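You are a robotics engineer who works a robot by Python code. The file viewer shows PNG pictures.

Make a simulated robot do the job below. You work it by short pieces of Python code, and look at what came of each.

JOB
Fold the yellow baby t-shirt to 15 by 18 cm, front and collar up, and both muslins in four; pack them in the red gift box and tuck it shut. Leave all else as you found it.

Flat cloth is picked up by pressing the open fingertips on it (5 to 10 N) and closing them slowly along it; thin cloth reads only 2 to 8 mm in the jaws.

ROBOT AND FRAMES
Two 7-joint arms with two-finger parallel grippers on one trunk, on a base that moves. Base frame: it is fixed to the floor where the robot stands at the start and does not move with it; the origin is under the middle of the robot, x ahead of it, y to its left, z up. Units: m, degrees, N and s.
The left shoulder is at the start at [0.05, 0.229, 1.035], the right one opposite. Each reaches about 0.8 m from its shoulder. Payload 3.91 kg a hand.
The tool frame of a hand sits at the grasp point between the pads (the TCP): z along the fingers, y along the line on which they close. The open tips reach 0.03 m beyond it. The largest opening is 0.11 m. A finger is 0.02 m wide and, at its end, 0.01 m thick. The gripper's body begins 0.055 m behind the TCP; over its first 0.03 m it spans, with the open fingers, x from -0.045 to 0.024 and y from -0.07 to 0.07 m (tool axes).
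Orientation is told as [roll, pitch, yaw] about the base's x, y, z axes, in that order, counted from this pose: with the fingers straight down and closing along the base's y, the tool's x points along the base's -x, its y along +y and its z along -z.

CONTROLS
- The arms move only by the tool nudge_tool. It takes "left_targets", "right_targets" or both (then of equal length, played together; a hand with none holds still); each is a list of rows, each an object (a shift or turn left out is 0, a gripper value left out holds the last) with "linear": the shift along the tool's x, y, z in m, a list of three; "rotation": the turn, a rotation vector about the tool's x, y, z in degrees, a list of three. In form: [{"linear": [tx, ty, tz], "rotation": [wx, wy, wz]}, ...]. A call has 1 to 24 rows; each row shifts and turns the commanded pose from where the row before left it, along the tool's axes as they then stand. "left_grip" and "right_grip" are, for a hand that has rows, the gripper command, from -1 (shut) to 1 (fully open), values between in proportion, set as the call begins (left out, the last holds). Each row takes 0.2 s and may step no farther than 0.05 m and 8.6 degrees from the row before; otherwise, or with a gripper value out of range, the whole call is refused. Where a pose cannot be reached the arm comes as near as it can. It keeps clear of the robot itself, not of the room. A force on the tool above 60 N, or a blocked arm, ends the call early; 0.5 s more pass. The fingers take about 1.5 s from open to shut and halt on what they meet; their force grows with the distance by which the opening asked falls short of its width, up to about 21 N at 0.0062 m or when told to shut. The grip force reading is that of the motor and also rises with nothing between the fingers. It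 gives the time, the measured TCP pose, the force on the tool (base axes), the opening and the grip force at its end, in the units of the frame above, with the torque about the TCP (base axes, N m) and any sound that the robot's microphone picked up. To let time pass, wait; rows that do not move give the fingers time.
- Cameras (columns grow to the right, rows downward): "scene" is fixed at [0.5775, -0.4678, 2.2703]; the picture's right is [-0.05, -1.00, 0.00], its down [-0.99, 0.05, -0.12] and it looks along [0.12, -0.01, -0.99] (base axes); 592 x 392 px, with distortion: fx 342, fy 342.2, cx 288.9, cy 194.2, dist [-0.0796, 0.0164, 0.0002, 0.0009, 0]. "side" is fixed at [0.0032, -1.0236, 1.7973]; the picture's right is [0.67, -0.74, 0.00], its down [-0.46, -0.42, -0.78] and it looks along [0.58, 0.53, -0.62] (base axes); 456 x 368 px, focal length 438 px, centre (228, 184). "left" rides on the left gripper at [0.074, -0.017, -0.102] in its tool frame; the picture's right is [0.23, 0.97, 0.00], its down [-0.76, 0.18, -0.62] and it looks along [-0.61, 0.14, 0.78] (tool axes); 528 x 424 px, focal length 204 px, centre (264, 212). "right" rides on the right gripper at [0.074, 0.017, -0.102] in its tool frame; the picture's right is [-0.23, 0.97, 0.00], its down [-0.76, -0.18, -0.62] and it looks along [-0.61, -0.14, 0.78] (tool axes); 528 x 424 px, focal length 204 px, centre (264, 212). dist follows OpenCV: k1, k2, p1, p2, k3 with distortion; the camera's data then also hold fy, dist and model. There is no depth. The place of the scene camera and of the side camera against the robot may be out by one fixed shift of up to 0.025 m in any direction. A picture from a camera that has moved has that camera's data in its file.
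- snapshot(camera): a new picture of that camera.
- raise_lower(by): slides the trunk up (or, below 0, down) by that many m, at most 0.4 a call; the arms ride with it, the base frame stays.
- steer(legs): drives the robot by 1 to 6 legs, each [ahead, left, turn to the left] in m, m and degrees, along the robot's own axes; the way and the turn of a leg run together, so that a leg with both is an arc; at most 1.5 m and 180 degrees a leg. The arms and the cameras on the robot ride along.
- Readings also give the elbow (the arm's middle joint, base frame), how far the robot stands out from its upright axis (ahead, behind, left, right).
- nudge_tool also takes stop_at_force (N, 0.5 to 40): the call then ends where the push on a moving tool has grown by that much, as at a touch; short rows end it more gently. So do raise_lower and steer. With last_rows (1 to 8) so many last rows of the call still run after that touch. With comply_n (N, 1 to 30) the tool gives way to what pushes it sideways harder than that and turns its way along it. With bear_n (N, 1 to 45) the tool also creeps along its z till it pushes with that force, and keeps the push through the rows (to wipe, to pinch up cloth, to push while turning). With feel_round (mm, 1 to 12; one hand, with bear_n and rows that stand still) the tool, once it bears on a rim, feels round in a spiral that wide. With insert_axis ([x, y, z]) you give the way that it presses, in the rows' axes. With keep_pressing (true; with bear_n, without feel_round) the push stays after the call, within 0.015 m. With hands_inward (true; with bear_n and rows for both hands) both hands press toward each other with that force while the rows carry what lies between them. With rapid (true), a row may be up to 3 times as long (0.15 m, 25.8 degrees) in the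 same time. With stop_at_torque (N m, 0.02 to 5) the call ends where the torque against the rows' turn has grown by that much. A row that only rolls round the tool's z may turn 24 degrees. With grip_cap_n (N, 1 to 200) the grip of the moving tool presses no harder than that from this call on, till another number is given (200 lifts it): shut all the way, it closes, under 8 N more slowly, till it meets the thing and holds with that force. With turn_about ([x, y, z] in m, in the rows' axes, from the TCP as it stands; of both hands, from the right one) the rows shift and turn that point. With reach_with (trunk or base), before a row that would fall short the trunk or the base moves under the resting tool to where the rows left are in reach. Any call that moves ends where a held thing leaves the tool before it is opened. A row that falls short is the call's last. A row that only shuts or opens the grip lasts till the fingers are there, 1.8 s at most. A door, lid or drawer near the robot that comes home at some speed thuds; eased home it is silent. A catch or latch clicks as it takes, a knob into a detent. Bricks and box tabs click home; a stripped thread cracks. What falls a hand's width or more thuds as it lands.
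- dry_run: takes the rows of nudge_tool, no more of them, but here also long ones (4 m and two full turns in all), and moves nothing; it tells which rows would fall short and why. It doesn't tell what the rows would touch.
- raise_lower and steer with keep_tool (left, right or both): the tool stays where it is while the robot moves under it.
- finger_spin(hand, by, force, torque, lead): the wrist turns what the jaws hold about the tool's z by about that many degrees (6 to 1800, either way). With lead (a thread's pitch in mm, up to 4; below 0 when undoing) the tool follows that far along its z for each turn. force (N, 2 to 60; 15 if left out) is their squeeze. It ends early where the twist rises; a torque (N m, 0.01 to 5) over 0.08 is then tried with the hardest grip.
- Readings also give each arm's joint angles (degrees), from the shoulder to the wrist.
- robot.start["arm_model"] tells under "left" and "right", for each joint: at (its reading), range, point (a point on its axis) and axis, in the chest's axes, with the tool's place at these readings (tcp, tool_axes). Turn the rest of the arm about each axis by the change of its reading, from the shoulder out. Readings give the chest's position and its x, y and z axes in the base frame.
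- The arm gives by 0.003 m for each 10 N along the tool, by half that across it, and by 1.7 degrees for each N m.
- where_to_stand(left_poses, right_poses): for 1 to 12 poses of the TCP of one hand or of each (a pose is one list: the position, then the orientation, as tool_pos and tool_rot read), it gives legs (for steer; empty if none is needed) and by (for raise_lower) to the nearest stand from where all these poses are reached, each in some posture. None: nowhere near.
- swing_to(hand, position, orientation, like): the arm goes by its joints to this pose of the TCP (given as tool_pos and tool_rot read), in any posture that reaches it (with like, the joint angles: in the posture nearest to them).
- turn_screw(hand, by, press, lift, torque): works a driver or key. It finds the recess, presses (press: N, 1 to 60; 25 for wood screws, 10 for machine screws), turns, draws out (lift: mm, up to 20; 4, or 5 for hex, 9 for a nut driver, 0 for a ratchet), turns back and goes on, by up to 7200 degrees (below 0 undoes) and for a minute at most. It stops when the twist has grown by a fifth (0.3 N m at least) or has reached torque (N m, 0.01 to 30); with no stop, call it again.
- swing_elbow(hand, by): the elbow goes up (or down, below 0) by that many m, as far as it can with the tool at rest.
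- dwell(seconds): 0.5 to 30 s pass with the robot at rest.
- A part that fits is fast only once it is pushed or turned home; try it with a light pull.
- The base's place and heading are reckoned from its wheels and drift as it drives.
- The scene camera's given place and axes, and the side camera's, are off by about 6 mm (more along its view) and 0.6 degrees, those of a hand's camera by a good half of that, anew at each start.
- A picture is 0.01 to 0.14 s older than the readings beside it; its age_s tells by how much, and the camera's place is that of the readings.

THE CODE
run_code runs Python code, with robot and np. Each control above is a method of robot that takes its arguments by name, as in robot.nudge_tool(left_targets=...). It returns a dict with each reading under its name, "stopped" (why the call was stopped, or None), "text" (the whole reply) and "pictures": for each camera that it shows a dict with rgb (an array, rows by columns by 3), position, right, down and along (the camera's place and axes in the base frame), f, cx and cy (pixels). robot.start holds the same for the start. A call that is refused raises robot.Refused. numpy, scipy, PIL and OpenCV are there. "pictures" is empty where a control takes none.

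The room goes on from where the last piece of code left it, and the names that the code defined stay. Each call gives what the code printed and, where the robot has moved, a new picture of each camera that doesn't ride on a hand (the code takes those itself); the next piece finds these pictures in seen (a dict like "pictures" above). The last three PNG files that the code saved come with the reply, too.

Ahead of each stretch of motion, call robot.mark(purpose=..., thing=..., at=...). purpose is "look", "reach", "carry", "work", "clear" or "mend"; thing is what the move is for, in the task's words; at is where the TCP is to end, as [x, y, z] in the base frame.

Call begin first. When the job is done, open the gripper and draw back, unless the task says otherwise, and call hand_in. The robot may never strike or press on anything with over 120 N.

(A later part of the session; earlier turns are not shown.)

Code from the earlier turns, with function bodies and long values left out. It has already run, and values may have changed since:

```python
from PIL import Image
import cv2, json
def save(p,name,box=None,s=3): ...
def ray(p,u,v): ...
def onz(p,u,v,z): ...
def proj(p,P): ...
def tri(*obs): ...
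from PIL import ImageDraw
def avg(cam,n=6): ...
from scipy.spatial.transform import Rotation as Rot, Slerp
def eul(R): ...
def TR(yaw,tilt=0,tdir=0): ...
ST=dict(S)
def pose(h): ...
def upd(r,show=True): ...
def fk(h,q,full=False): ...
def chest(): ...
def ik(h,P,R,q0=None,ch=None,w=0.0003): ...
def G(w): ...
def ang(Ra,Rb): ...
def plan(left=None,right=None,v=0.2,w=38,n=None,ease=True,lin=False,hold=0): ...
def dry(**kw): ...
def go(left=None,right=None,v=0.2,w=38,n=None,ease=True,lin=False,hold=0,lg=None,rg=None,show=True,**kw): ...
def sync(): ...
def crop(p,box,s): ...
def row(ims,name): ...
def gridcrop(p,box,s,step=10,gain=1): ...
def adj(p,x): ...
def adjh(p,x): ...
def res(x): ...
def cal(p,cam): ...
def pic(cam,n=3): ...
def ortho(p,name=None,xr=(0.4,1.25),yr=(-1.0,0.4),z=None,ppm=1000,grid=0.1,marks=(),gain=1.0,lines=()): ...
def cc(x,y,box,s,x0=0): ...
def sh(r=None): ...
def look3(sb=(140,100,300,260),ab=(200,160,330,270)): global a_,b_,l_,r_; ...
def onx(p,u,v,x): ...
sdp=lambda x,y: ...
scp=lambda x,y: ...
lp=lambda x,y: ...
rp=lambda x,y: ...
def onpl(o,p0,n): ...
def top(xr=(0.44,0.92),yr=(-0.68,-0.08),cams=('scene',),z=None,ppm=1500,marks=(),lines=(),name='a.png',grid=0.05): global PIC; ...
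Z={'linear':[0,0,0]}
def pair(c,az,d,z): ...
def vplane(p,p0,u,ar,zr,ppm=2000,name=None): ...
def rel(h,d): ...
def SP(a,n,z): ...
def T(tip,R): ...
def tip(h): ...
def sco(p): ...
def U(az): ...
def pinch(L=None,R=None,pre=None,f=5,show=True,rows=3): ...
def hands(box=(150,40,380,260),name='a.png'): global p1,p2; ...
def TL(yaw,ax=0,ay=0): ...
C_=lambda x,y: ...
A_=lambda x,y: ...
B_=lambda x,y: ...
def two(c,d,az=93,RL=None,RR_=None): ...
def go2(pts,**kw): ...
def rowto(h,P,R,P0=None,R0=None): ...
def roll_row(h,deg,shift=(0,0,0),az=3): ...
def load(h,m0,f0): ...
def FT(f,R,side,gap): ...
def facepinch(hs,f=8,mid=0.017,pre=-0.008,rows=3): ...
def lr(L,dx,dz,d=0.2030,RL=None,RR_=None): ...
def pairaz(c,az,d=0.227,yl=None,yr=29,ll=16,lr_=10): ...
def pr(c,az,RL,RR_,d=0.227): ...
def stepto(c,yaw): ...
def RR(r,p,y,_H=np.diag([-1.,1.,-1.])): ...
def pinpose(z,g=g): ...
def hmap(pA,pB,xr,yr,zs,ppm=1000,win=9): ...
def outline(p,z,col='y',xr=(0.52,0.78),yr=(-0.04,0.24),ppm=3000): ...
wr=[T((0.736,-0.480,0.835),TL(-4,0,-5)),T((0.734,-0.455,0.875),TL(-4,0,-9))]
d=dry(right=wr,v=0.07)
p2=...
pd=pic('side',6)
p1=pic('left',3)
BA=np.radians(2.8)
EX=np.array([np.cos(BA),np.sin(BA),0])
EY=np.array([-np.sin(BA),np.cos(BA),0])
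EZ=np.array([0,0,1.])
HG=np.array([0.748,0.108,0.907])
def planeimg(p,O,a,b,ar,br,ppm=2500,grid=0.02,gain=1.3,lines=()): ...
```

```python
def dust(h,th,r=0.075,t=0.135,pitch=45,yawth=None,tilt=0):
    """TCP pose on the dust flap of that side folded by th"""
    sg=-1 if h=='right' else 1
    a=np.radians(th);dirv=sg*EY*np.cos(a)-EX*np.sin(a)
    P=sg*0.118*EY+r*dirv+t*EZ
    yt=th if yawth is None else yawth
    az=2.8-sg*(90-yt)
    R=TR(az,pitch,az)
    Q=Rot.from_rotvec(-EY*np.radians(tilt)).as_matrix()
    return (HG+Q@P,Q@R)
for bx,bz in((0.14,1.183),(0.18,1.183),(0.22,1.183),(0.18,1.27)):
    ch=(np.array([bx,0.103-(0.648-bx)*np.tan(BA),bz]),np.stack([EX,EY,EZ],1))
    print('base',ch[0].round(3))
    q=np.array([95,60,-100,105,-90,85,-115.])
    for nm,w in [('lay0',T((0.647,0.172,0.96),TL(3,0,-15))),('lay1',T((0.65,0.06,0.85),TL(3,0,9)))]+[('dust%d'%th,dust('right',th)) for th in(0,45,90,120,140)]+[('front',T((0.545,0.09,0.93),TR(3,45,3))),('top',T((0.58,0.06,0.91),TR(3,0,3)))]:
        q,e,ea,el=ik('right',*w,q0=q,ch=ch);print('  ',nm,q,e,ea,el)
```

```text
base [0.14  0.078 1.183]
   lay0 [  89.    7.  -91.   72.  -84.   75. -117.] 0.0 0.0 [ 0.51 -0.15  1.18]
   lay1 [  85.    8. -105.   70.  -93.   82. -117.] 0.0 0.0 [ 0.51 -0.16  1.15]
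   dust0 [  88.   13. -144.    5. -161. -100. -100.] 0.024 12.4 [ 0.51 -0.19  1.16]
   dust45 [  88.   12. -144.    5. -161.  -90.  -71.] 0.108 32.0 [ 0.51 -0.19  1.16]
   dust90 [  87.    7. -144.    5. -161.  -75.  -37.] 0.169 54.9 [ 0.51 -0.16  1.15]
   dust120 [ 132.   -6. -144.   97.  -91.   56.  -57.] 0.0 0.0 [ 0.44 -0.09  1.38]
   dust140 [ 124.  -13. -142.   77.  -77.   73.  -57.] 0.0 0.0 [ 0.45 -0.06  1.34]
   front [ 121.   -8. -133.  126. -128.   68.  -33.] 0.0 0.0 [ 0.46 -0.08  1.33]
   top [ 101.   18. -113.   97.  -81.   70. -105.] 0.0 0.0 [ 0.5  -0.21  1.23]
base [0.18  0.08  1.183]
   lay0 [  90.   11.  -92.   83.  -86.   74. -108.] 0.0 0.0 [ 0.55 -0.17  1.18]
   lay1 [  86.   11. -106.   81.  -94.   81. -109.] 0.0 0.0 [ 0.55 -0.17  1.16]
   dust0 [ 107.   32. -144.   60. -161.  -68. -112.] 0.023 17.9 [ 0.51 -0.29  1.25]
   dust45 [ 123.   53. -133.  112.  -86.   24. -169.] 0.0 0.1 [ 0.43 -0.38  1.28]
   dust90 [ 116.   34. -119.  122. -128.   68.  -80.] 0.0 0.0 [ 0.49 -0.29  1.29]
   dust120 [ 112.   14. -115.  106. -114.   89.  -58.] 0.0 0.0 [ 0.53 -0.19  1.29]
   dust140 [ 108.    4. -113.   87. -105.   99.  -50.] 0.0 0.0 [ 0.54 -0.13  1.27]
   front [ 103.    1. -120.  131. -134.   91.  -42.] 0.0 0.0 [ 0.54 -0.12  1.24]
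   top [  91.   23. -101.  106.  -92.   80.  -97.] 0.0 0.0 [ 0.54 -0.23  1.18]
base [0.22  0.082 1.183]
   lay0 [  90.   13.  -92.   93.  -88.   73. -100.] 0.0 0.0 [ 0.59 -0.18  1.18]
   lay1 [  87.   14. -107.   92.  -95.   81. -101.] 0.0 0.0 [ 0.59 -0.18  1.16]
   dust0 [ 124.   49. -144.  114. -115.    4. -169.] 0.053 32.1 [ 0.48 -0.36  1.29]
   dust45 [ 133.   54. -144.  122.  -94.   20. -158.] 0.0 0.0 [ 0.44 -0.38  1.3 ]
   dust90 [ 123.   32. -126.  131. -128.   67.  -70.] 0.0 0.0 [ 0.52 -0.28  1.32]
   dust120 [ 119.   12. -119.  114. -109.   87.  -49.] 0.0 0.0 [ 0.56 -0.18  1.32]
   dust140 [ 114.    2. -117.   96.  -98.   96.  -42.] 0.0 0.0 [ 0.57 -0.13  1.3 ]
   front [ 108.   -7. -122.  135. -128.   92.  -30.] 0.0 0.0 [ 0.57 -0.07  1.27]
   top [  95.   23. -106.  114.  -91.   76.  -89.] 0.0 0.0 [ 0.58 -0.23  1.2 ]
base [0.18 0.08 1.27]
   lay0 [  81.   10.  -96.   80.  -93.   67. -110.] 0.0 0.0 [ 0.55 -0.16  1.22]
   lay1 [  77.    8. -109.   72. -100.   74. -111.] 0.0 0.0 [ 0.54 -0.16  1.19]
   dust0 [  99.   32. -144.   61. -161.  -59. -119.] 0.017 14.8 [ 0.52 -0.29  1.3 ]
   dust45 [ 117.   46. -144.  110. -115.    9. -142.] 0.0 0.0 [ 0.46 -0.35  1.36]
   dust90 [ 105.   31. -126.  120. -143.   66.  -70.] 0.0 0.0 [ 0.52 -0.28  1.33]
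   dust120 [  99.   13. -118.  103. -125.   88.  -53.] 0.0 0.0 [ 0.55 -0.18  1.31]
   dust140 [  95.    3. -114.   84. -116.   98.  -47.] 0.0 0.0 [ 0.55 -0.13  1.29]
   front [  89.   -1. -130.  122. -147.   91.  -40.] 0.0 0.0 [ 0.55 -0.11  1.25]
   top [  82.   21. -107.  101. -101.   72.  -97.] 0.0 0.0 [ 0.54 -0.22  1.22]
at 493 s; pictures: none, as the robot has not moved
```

```python
FLIP=np.diag([-1.,-1,1])
def track(h,ws,ch,q):
    out=[]
    for w in ws:
        q,e,ea,el=ik(h,*w,q0=q,ch=ch,w=0.0006);out.append((q,e,ea,el))
    return out
def interp(a,b,n):
    sl=Slerp([0,1],Rot.from_matrix([a[1],b[1]]));return [(a[0]+(b[0]-a[0])*s,sl(s).as_matrix()) for s in np.linspace(0,1,n+1)[1:]]
for bx in(0.18,0.22):
  ch=(np.array([bx,0.103-(0.648-bx)*np.tan(BA),1.183]),np.stack([EX,EY,EZ],1))
  for pitch,fl in((25,1),(40,1),(55,1),(70,0),(85,0)):
    f=lambda th:(lambda w:(w[0],w[1]@FLIP if fl else w[1]))(dust('right',th,pitch=pitch))
    a=T((0.65,0.03,1.0),TL(3,0,0))
    ws=[a]+interp(a,f(0),8)+[f(th) for th in range(10,141,10)]
    o=track('right',ws,ch,np.array([90,13,-100,93,-90,80,-100.]))
    print(bx,pitch,fl,'maxerr',max(x[1] for x in o),max(x[2] for x in o))
    for i in(8,12,17,20,22): print('     ',o[i])
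```

```text
0.18 25 1 maxerr 0.0 0.0
      (array([ 94.,  39., -91.,  70., -66.,  80., -60.]), 0.0, 0.0, array([ 0.5 , -0.32,  1.2 ]))
      (array([ 99.,  50., -97., 101., -84.,  64.,   0.]), 0.0, 0.0, array([ 0.46, -0.36,  1.22]))
      (array([ 104.,   36., -100.,  110., -105.,   77.,   76.]), 0.0, 0.0, array([ 0.5 , -0.3 ,  1.24]))
      (array([ 104.,   21., -101.,   98., -102.,   90.,  107.]), 0.0, 0.0, array([ 0.53, -0.23,  1.25]))
      (array([ 102.,   12., -101.,   84.,  -98.,   96.,  121.]), 0.0, 0.0, array([ 0.54, -0.18,  1.25]))
0.18 40 1 maxerr 0.0 0.0
      (array([ 88.,  43., -86.,  69., -55.,  75., -69.]), 0.0, 0.0, array([ 0.49, -0.33,  1.18]))
      (array([ 95.,  58., -95., 107., -87.,  48.,  -1.]), 0.0, 0.0, array([ 0.43, -0.39,  1.2 ]))
      (array([  95.,   39.,  -95.,  120., -127.,   81.,   85.]), 0.0, 0.0, array([ 0.5 , -0.31,  1.2 ]))
      (array([  94.,   20.,  -94.,  104., -124.,  103.,  111.]), 0.0, 0.0, array([ 0.54, -0.22,  1.2 ]))
      (array([  93.,    9.,  -92.,   87., -121.,  112.,  122.]), 0.0, 0.0, array([ 0.55, -0.16,  1.2 ]))
0.18 55 1 maxerr 0.0 0.0
      (array([ 82.,  45., -81.,  66., -43.,  73., -78.]), 0.0, 0.0, array([ 0.48, -0.34,  1.15]))
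      (array([ 88.,  64., -94., 111., -88.,  30.,  -6.]), 0.0, 0.0, array([ 0.41, -0.41,  1.18]))
      (array([  78.,   40.,  -84.,  126., -153.,   88.,   84.]), 0.0, 0.0, array([ 0.49, -0.32,  1.13]))
      (array([  88.,   17.,  -94.,  108., -142.,  112.,  112.]), 0.0, 0.0, array([ 0.55, -0.2 ,  1.17]))
      (array([  99.,    3., -106.,   87., -121.,  112.,  129.]), 0.0, 0.0, array([ 0.55, -0.13,  1.23]))
0.18 70 0 maxerr 0.032 21.9
      (array([ 105.,   37., -139.,   62., -161.,  -71., -113.]), 0.0, 0.0, array([ 0.5 , -0.31,  1.23]))
      (array([ 108.,   63., -127.,  112., -152.,   -4., -119.]), 0.0, 0.0, array([ 0.4 , -0.41,  1.22]))
      (array([ 119.,   23., -137.,  129., -161.,   79.,  -48.]), 0.0, 0.0, array([ 0.51, -0.24,  1.31]))
      (array([ 110.,    5., -124.,  108., -132.,  103.,  -44.]), 0.0, 0.0, array([ 0.54, -0.14,  1.28]))
      (array([ 105.,   -6., -121.,   86., -120.,  112.,  -44.]), 0.0, 0.0, array([ 0.54, -0.08,  1.25]))
0.18 85 0 maxerr 0.094 69.0
      (array([  95.,   39., -131.,   57., -153.,  -79., -118.]), 0.0, 0.0, array([ 0.5 , -0.32,  1.19]))
      (array([  85.,   67., -108.,  110., -117.,  -16., -164.]), 0.0, 0.1, array([ 0.39, -0.42,  1.16]))
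      (array([   8.,   18.,  -11.,  130., -161.,   50., -169.]), 0.033, 22.3, array([ 0.3 , -0.23,  0.89]))
      (array([   9.,   11.,   -8.,  127., -161.,   54., -169.]), 0.072, 50.5, array([ 0.31, -0.2 ,  0.88]))
      (array([   9.,    5.,   -6.,  123., -161.,   49., -169.]), 0.094, 69.0, array([ 0.31, -0.17,  0.88]))
0.22 25 1 maxerr 0.0 0.0
      (array([ 95.,  46., -92.,  84., -67.,  77., -55.]), 0.0, 0.0, array([ 0.52, -0.34,  1.2 ]))
      (array([100.,  55., -96., 111., -87.,  65.,   6.]), 0.0, 0.0, array([ 0.48, -0.38,  1.21]))
      (array([ 103.,   39.,  -99.,  119., -106.,   81.,   82.]), 0.0, 0.0, array([ 0.54, -0.31,  1.24]))
      (array([ 103.,   23.,  -99.,  107., -102.,   93.,  113.]), 0.0, 0.0, array([ 0.57, -0.23,  1.25]))
      (array([102.,  14., -99.,  94., -98.,  99., 128.]), 0.0, 0.0, array([ 0.58, -0.19,  1.25]))
0.22 40 1 maxerr 0.0 0.0
      (array([ 89.,  50., -88.,  82., -56.,  72., -64.]), 0.0, 0.0, array([ 0.5 , -0.36,  1.18]))
      (array([ 94.,  63., -94., 117., -91.,  49.,   4.]), 0.0, 0.0, array([ 0.45, -0.4 ,  1.19]))
      (array([  94.,   41.,  -93.,  128., -128.,   87.,   89.]), 0.0, 0.0, array([ 0.54, -0.32,  1.2 ]))
      (array([  93.,   21.,  -92.,  112., -123.,  108.,  117.]), 0.0, 0.0, array([ 0.58, -0.22,  1.2 ]))
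      (array([  97.,   10.,  -96.,   96., -113.,  112.,  131.]), 0.0, 0.0, array([ 0.59, -0.16,  1.22]))
0.22 55 1 maxerr 0.0 0.1
      (array([ 82.,  53., -84.,  80., -42.,  68., -75.]), 0.0, 0.0, array([ 0.49, -0.37,  1.16]))
      (array([ 88.,  70., -94., 120., -94.,  30.,   1.]), 0.0, 0.1, array([ 0.42, -0.42,  1.18]))
      (array([  77.,   41.,  -84.,  134., -154.,   95.,   88.]), 0.0, 0.0, array([ 0.53, -0.32,  1.13]))
      (array([  97.,   16., -102.,  115., -132.,  112.,  124.]), 0.0, 0.0, array([ 0.59, -0.2 ,  1.21]))
      (array([ 104.,    2., -110.,   96., -113.,  112.,  138.]), 0.0, 0.0, array([ 0.58, -0.12,  1.25]))
0.22 70 0 maxerr 0.03 19.3
      (array([ 112.,   43., -144.,   76., -161.,  -65., -116.]), 0.0, 0.0, array([ 0.51, -0.34,  1.25]))
      (array([ 109.,   70., -128.,  121., -157.,   -0., -117.]), 0.0, 0.0, array([ 0.41, -0.42,  1.21]))
      (array([ 123.,   18., -141.,  137., -159.,   85.,  -39.]), 0.0, 0.0, array([ 0.54, -0.21,  1.33]))
      (array([ 113.,    2., -125.,  115., -126.,  106.,  -36.]), 0.0, 0.0, array([ 0.57, -0.13,  1.29]))
      (array([ 110.,   -8., -124.,   94., -111.,  112.,  -35.]), 0.0, 0.0, array([ 0.57, -0.07,  1.28]))
0.22 85 0 maxerr 0.102 68.6
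      (array([  99.,   47., -131.,   72., -156.,  -72., -120.]), 0.0, 0.0, array([ 0.51, -0.35,  1.2 ]))
      (array([  73.,   73.,  -96.,  119., -117.,  -12., -169.]), 0.0, 0.2, array([ 0.4 , -0.43,  1.15]))
      (array([   1.,   18.,   -9.,  138., -161.,   52., -169.]), 0.036, 22.8, array([ 0.31, -0.23,  0.89]))
      (array([   2.,   10.,   -6.,  135., -161.,   55., -169.]), 0.078, 50.3, array([ 0.31, -0.19,  0.88]))
      (array([   0.,    3.,   -4.,  131., -161.,   49., -169.]), 0.102, 68.6, array([ 0.3 , -0.16,  0.87]))
at 493 s; pictures: none, as the robot has not moved
```

```python
wr=[T((0.731,-0.425,0.908),TL(-4,0,-11)),T((0.726,-0.408,0.955),TL(-2,0,-12)),T((0.702,-0.40,1.055),TL(3,0,-12))]
d=dry(right=wr,v=0.10)
if 'every row' in d['text']:
    go(right=wr,v=0.10)
    p2=pic('right',2);pd=pic('side',4)
    row([gridcrop(p2,(130,0,430,300),3,20),gridcrop(pd,(170,110,320,260),6,20)],'a.png')
```

```text
dry 11 rows: every row is in reach
t 495.2 stop None
  left [0.6299, 0.0399, 1.0296] [0.1, -0.2, 3.0] F [-0.1, 0.2, -0.1] gap 0.0256 gf 0.0 q [104, 72, -98, 118, 96, -92, 46] el [0.4  0.23 1.21]
  right [0.7014, -0.4064, 1.0847] [12.0, -0.7, 3.0] F [0.3, -0.1, -0.7] gap 0.0029 gf 21.1 q [93, 43, -77, 107, -79, 93, -115] el [ 0.57 -0.71  1.2 ]
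  !! ["right joints allow a turn about the tool's z of: [290.0, -50.0]"]
at 496 s; pictures: scene, side, a.png
```

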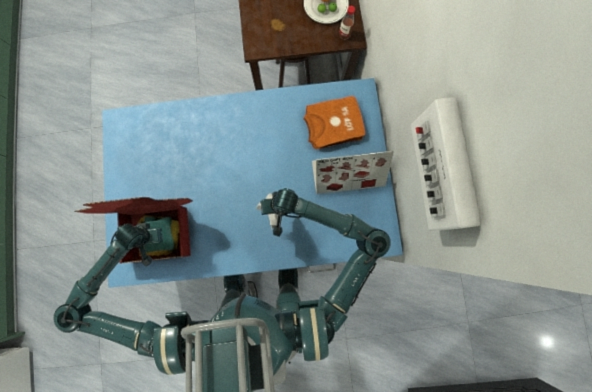

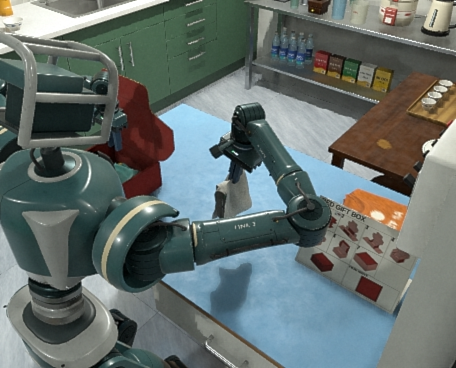

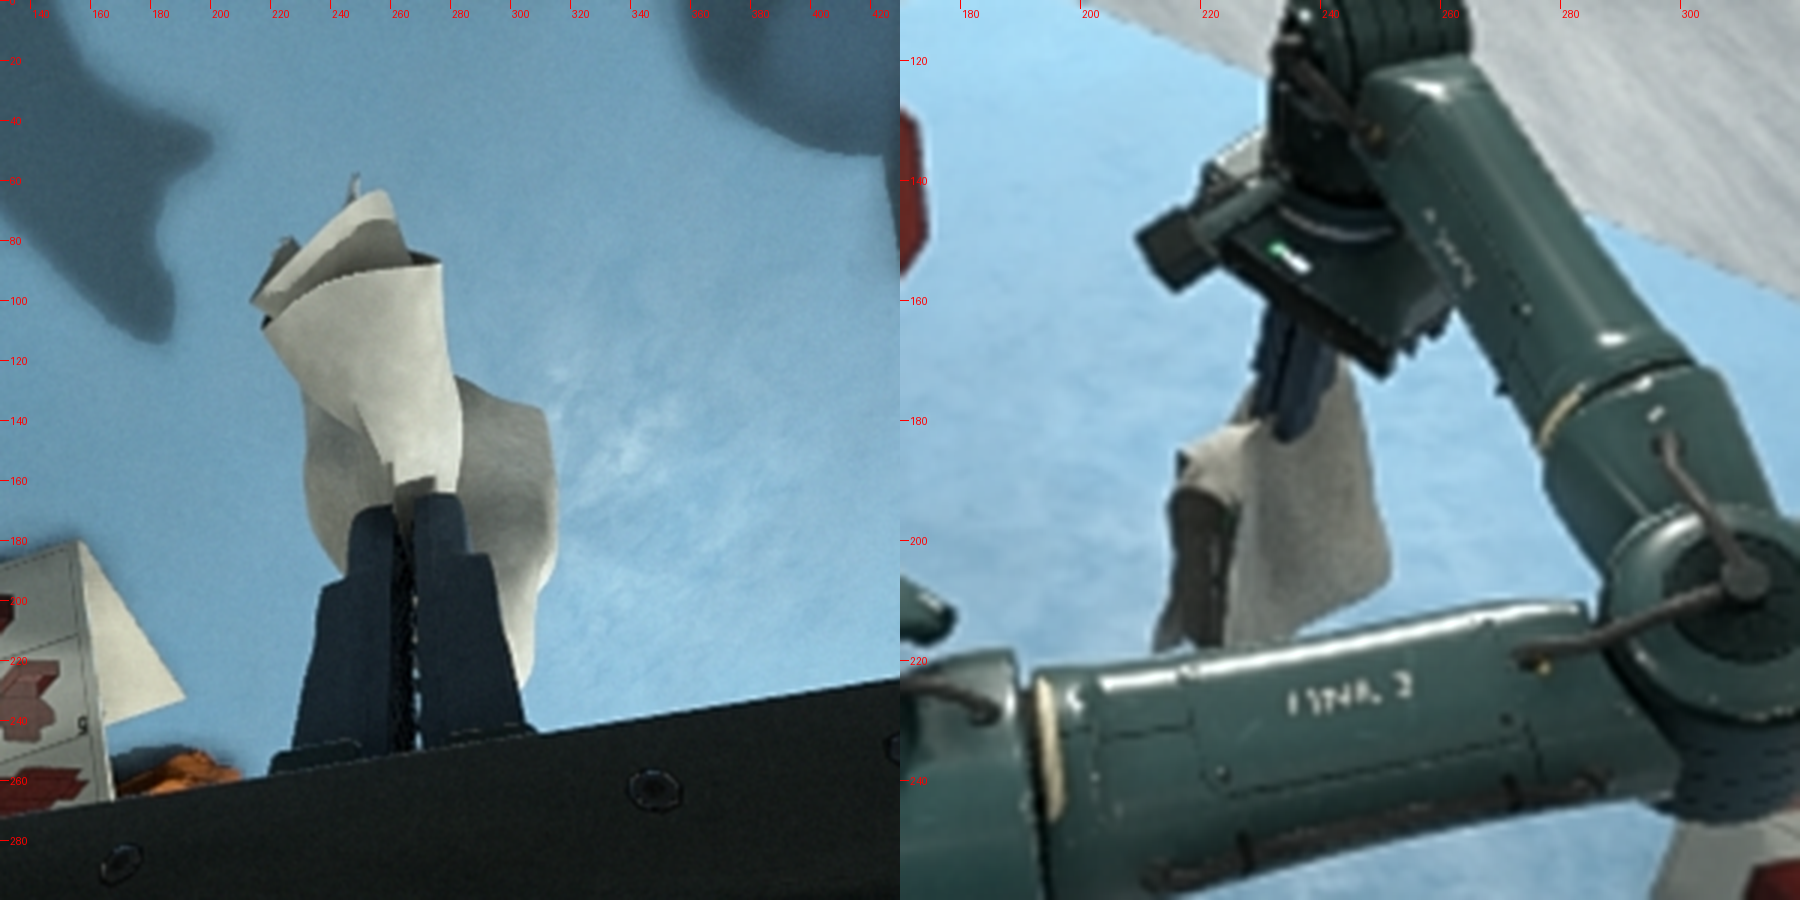

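```python
o,dv=ray(pd,212,217);print(o+dv*(-0.405-o[1])/dv[1]);o,dv=ray(pd,251,205);print(o+dv*(-0.41-o[1])/dv[1])
print(ST['robot x, y, heading'])
robot.mark(purpose='carry',thing='white muslin',at=[0.65,0.065,0.88])
r=upd(robot.steer(legs=[[-0.053,0.379,0]]));sync();print(ST['robot x, y, heading'],tip('right'),tip('left'))
p2=pic('right',3);p1=pic('left',3);ps=pic('scene',4)
row([gridcrop(p2,(130,0,528,300),2.4,20),gridcrop(p1,(0,0,400,300),2.4,20)],'a.png')
```

```text
[ 0.61563525 -0.405       0.98490655]
[ 0.77430181 -0.41        0.92565921]
[0.2617, -0.2946, 2.8]
t 499.7 stop None
  left [0.5514, 0.408, 1.0297] [0.1, -0.2, 3.8] F [-0.2, 0.2, -0.2] gap 0.0256 gf 0.0 q [104, 72, -98, 118, 96, -92, 46] el [0.31 0.6  1.21]
  right [0.6288, -0.0377, 1.0844] [12.0, -0.6, 3.7] F [0.2, -0.2, -0.8] gap 0.0029 gf 20.9 q [93, 43, -77, 107, -79, 93, -115] el [ 0.5  -0.34  1.2 ]
[0.1853, 0.0681, 4.1] [ 0.62870414 -0.03145582  1.05505718] [0.55150102 0.40805918 0.99970023]
at 501 s; pictures: scene, side, a.png
```

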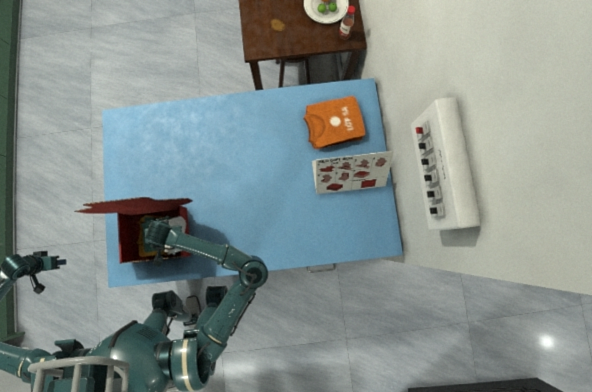

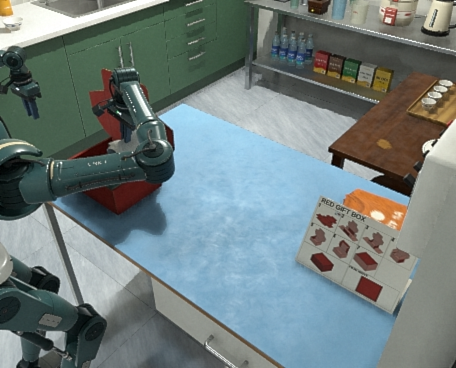

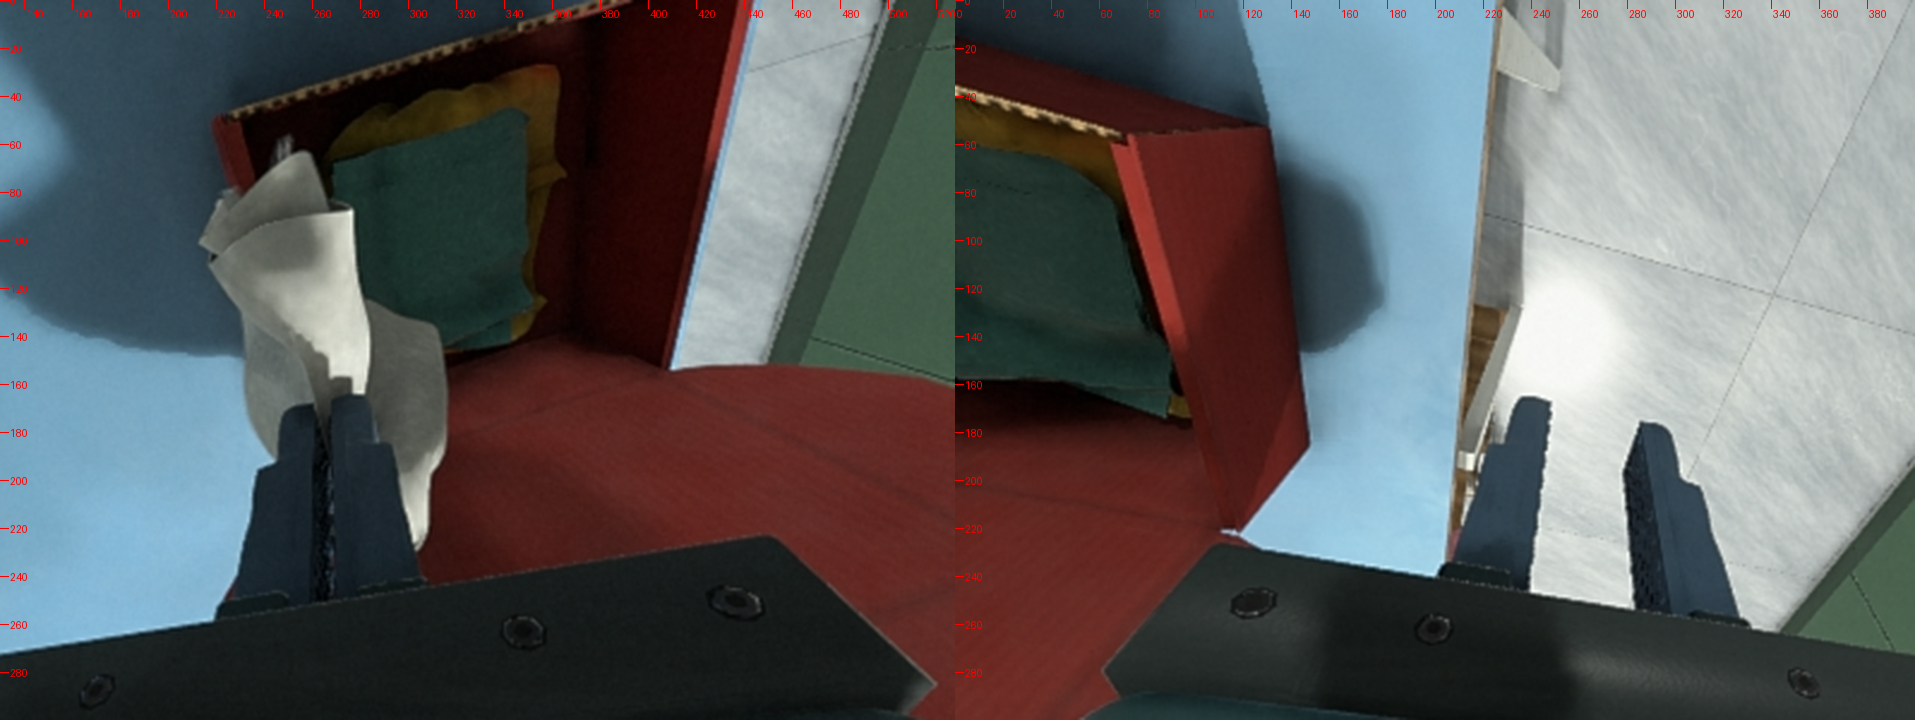

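```python
row([ortho(p2,None,(0.50,0.80),(-0.06,0.27),0.907,2800,0.02,(),gain=1.6),ortho(p1,None,(0.50,0.80),(-0.06,0.27),0.907,2800,0.02,(),gain=1.6)],'a.png')
ortho(ps,'b.png',(0.50,0.80),(-0.06,0.27),0.907,2800,0.02,(),gain=1.4)
print(tri((p2,408.5,153.5),(p1,112,220.5)))
```

```text
(array([0.736 , 0.2292, 0.9051]), [0.0017, 0.0017])
at 501 s; pictures: a.png, b.png
```

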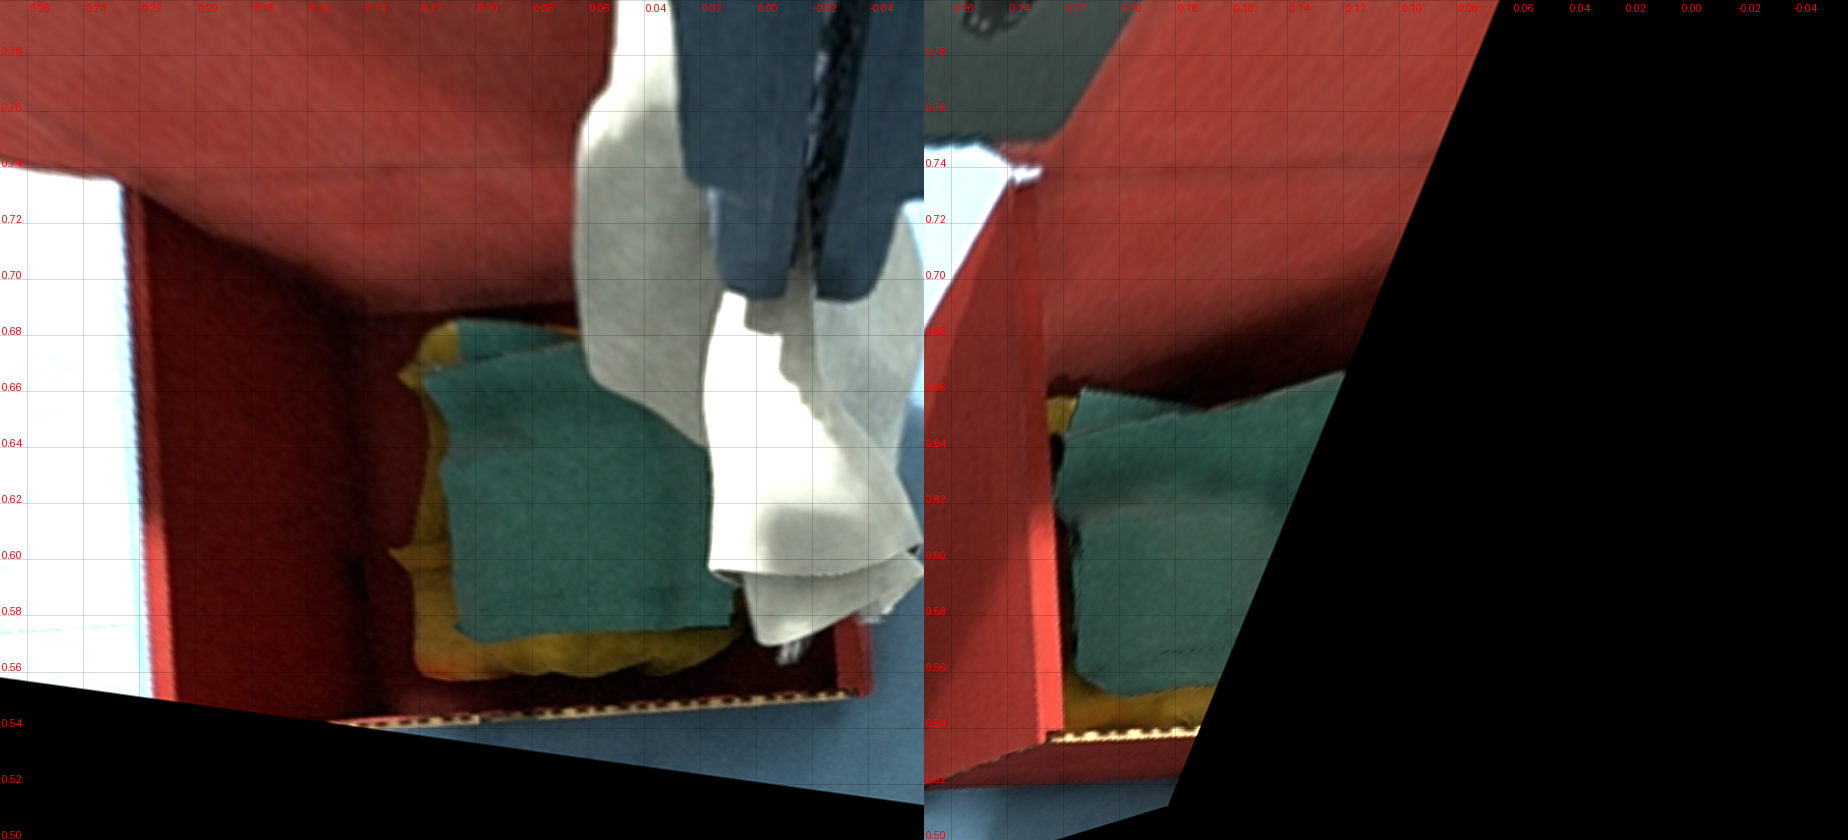

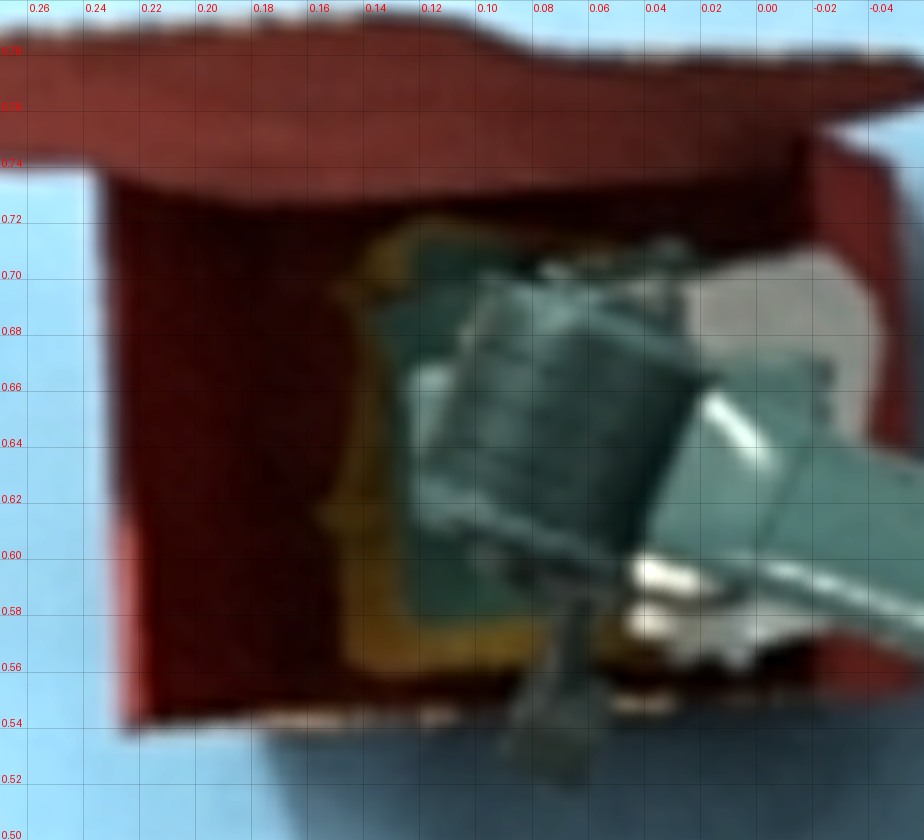

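```python
wr=[T((0.642,0.05,1.052),TL(3,0,-13)),T((0.645,0.145,1.02),TL(3,0,-15)),T((0.645,0.170,0.982),TL(3,0,-15))]
d=dry(right=wr,v=0.12)
if 'every row' in d['text']:
    go(right=wr,v=0.12)
    p2=pic('right',2);p1=pic('left',3)
    row([gridcrop(p2,(130,0,430,300),3,20,1.2),gridcrop(p1,(0,20,200,280),3.4,20,1.2)],'a.png')
```

```text
dry 11 rows: every row is in reach
t 503.5 stop None
  left [0.5512, 0.4085, 1.0297] [0.1, -0.2, 3.8] F [-0.2, 0.3, -0.1] gap 0.0256 gf 0.0 q [104, 72, -98, 118, 96, -92, 46] el [0.31 0.6  1.21]
  right [0.6449, 0.1631, 1.0109] [15.1, -0.9, 3.0] F [0.2, -0.1, -0.6] gap 0.0029 gf 21.1 q [87, 10, -84, 85, -90, 81, -106] el [ 0.56 -0.17  1.17]
  !! ["right joints allow a turn about the tool's z of: [270.0, -60.0]"]
at 504 s; pictures: scene, side, a.png
```

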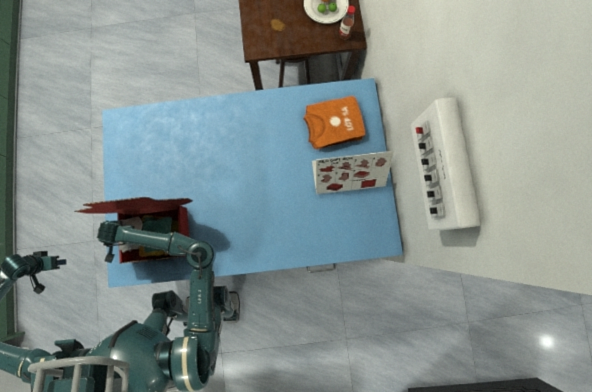

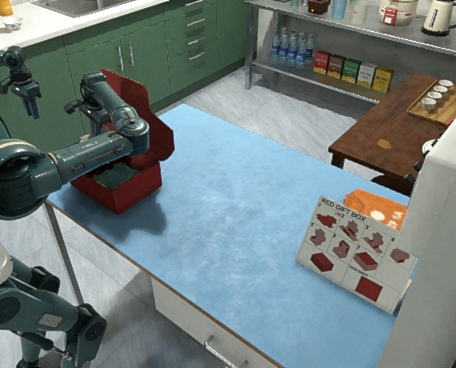

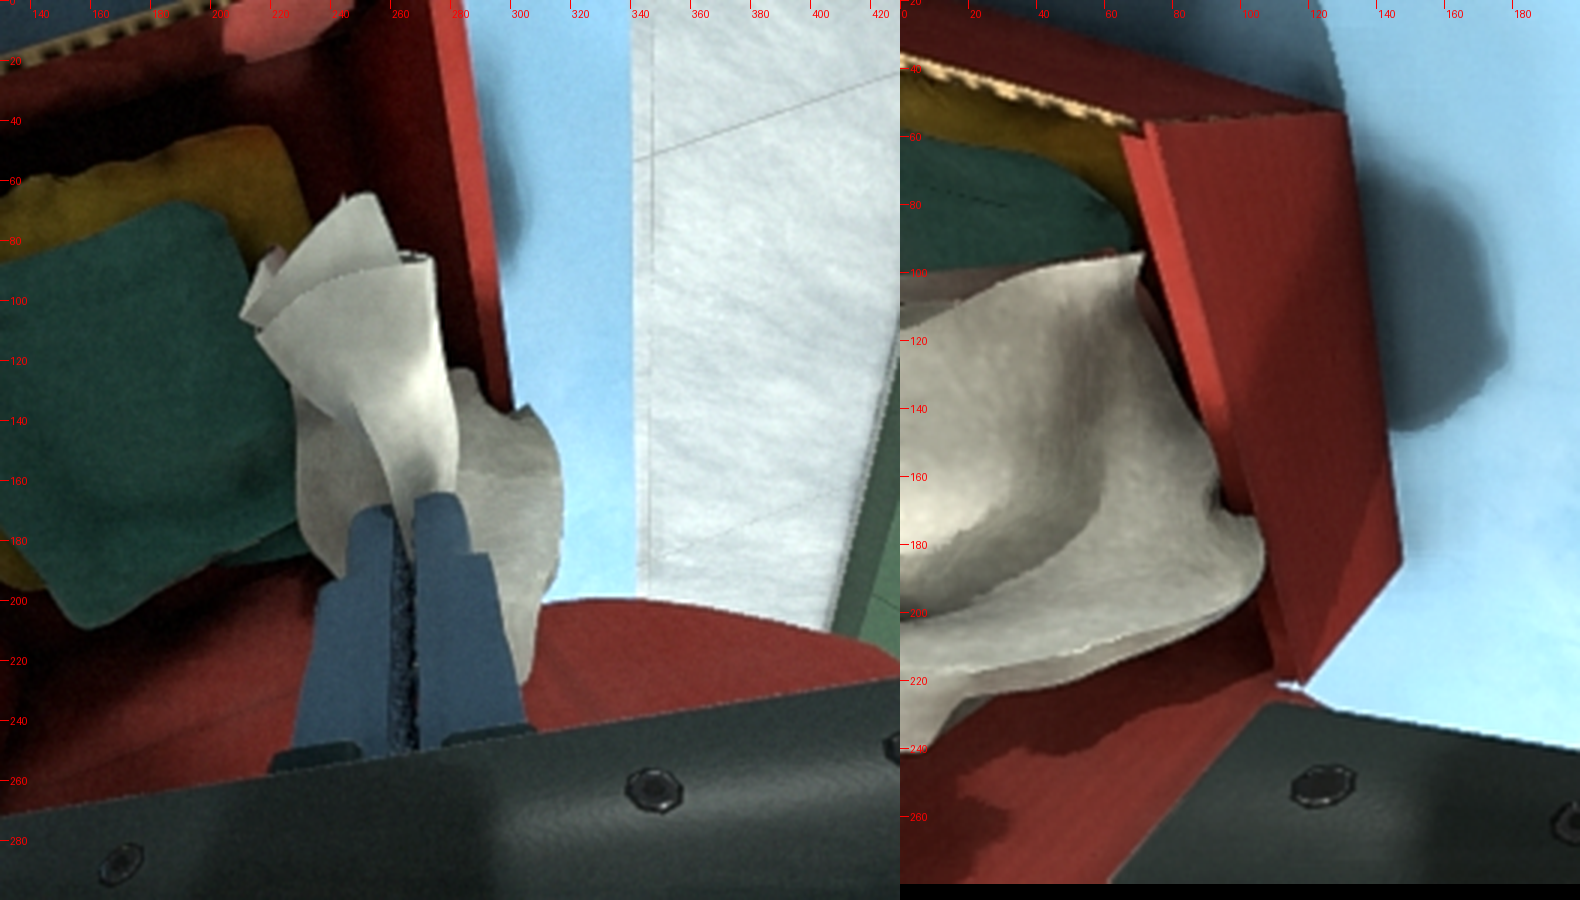

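```python
wr=[T((0.645,0.163,0.957),TL(3,0,-15)),T((0.645,0.140,0.938),TL(3,0,-15)),T((0.646,0.110,0.916),TL(3,0,-11)),T((0.647,0.082,0.890),TL(3,0,-4))]
d=dry(right=wr,v=0.06)
if 'every row' in d['text']:
    go(right=wr,v=0.06)
    p2=pic('right',2);p1=pic('left',3)
    row([gridcrop(p2,(130,0,430,300),3,20,1.2),gridcrop(p1,(0,20,200,280),3.4,20,1.2)],'a.png')
```

```text
dry 12 rows: every row is in reach
t 506.8 stop None
  left [0.5514, 0.4085, 1.0296] [0.1, -0.2, 3.8] F [-0.2, 0.2, -0.1] gap 0.0256 gf 0.1 q [104, 72, -98, 118, 96, -92, 46] el [0.31 0.6  1.21]
  right [0.6464, 0.0797, 0.9202] [3.9, -0.2, 2.9] F [-0.1, 0.1, -0.5] gap 0.0029 gf 20.9 q [82, 18, -92, 90, -97, 81, -108] el [ 0.55 -0.22  1.14]
  !! ["right joints allow a turn about the tool's z of: [280.0, -60.0]"]
at 507 s; pictures: scene, side, a.png
```

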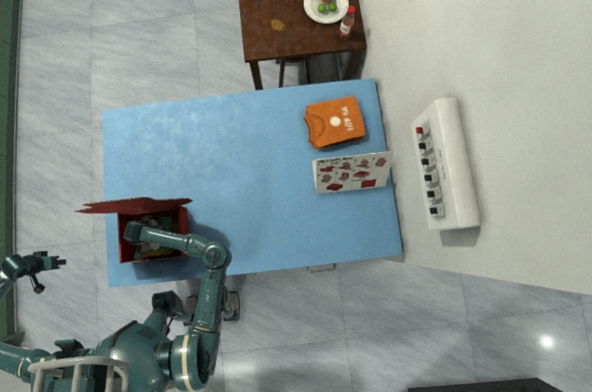

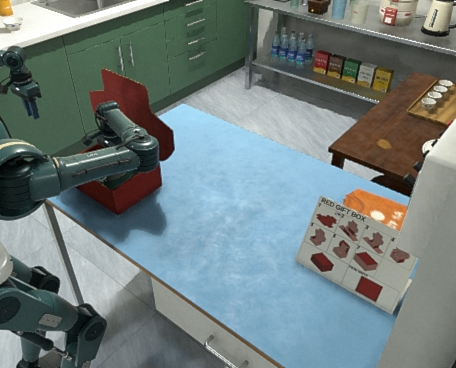

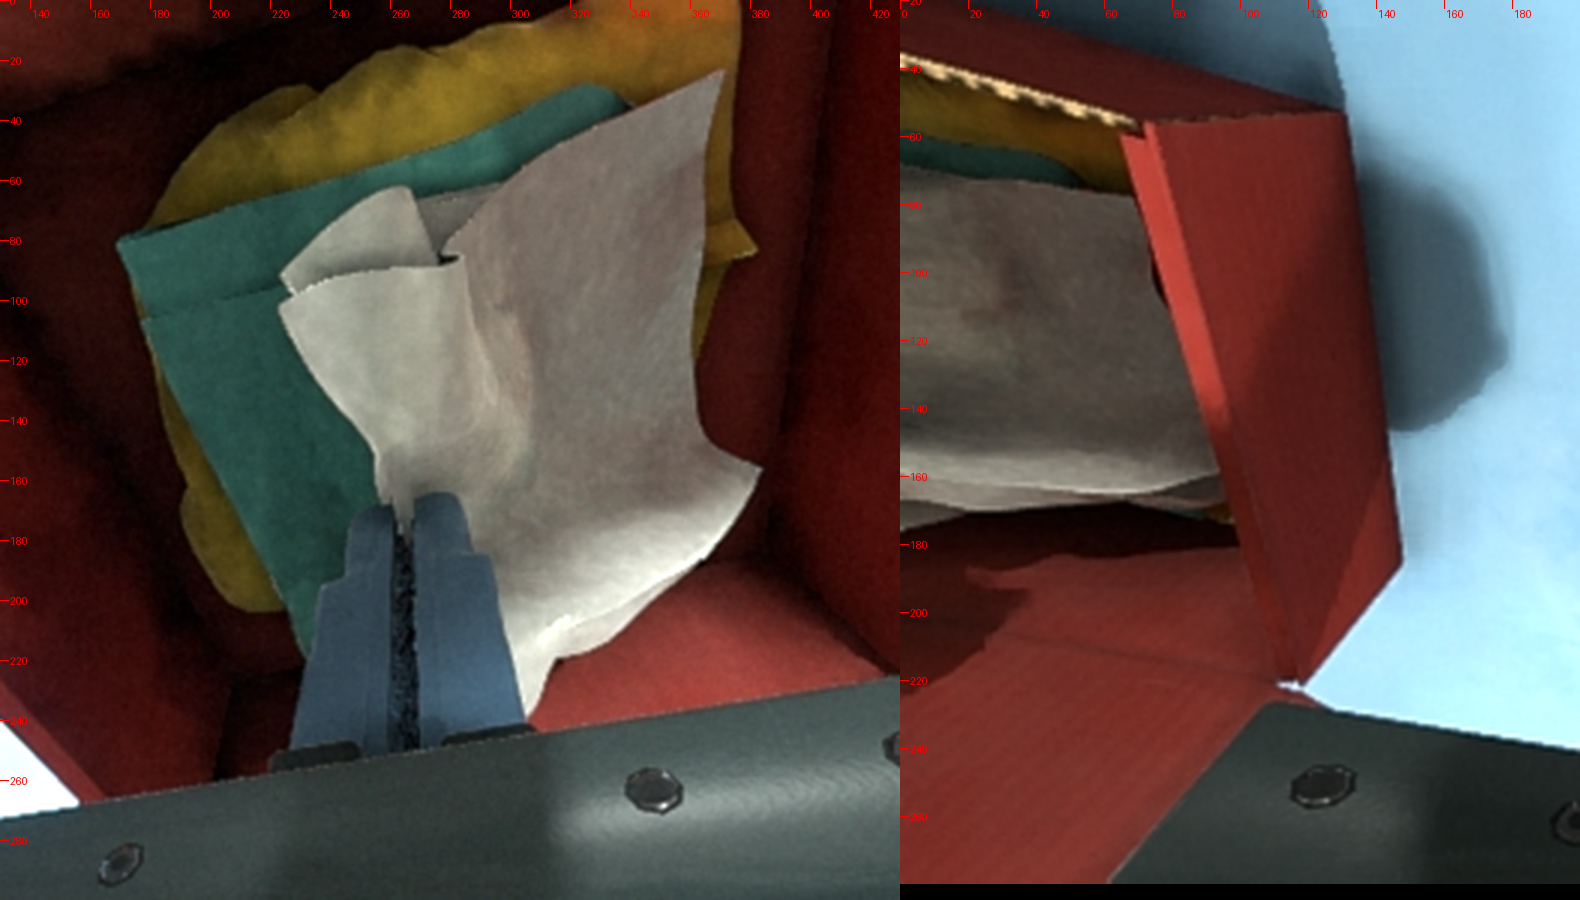

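```python
wr=[T((0.648,0.062,0.867),TL(3,0,3)),T((0.648,0.047,0.846),TL(3,0,9))]
d=dry(right=wr,v=0.06)
if 'every row' in d['text']:
    go(right=wr,v=0.06)
    p2=pic('right',2);im1=gridcrop(p2,(150,0,450,300),3,20)
    robot.mark(purpose='clear',thing='white muslin',at=[0.65,0.04,0.97])
    go(right=[T((0.648,0.045,0.846),TL(3,0,9))],rg=0.024,hold=2,show=False)
    go(right=[T((0.649,0.027,0.848),TL(3,0,11)),T((0.649,0.022,0.866),TL(3,0,11)),T((0.652,0.04,0.94),TL(3,0,5))],v=0.08)
    p2=pic('right',3)
    row([im1,gridcrop(p2,(150,0,450,300),3,20)],'a.png')
    row([outline(p2,0.838,'w'),ortho(p2,None,(0.52,0.78),(-0.04,0.24),0.838,3000,0.02,(),gain=1.3)],'b.png')
```

```text
dry 6 rows: every row is in reach
t 508.5 stop None
  left [0.5514, 0.4084, 1.0296] [0.1, -0.2, 3.8] F [-0.3, 0.1, -0.1] gap 0.0256 gf 0.0 q [104, 72, -98, 118, 96, -92, 46] el [0.31 0.6  1.21]
  right [0.6477, 0.0517, 0.8756] [-9.2, 0.5, 3.1] F [-0.1, 0.6, 0.0] gap 0.0029 gf 21.3 q [81, 14, -99, 85, -100, 87, -107] el [ 0.56 -0.2   1.13]
  !! ["right joints allow a turn about the tool's z of: [290.0, -60.0]"]
t 511.8 stop None
  left [0.5515, 0.4085, 1.0296] [0.1, -0.2, 3.8] F [-0.3, 0.2, -0.2] gap 0.0256 gf 0.0 q [104, 72, -98, 118, 96, -92, 46] el [0.31 0.6  1.21]
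  right [0.6513, 0.0433, 0.9696] [-5.0, 0.2, 2.7] F [0.0, 0.1, -0.4] gap 0.0241 gf 0.2 q [89, 20, -92, 91, -93, 92, -108] el [ 0.55 -0.22  1.17]
  !! ["right joints allow a turn about the tool's z of: [280.0, -60.0]"]
rect 0.127 x 0.134  ang 87  centre (0.646,0.092) fill 0.66 hullfill 0.81
at 512 s; pictures: scene, side, a.png, b.png
```

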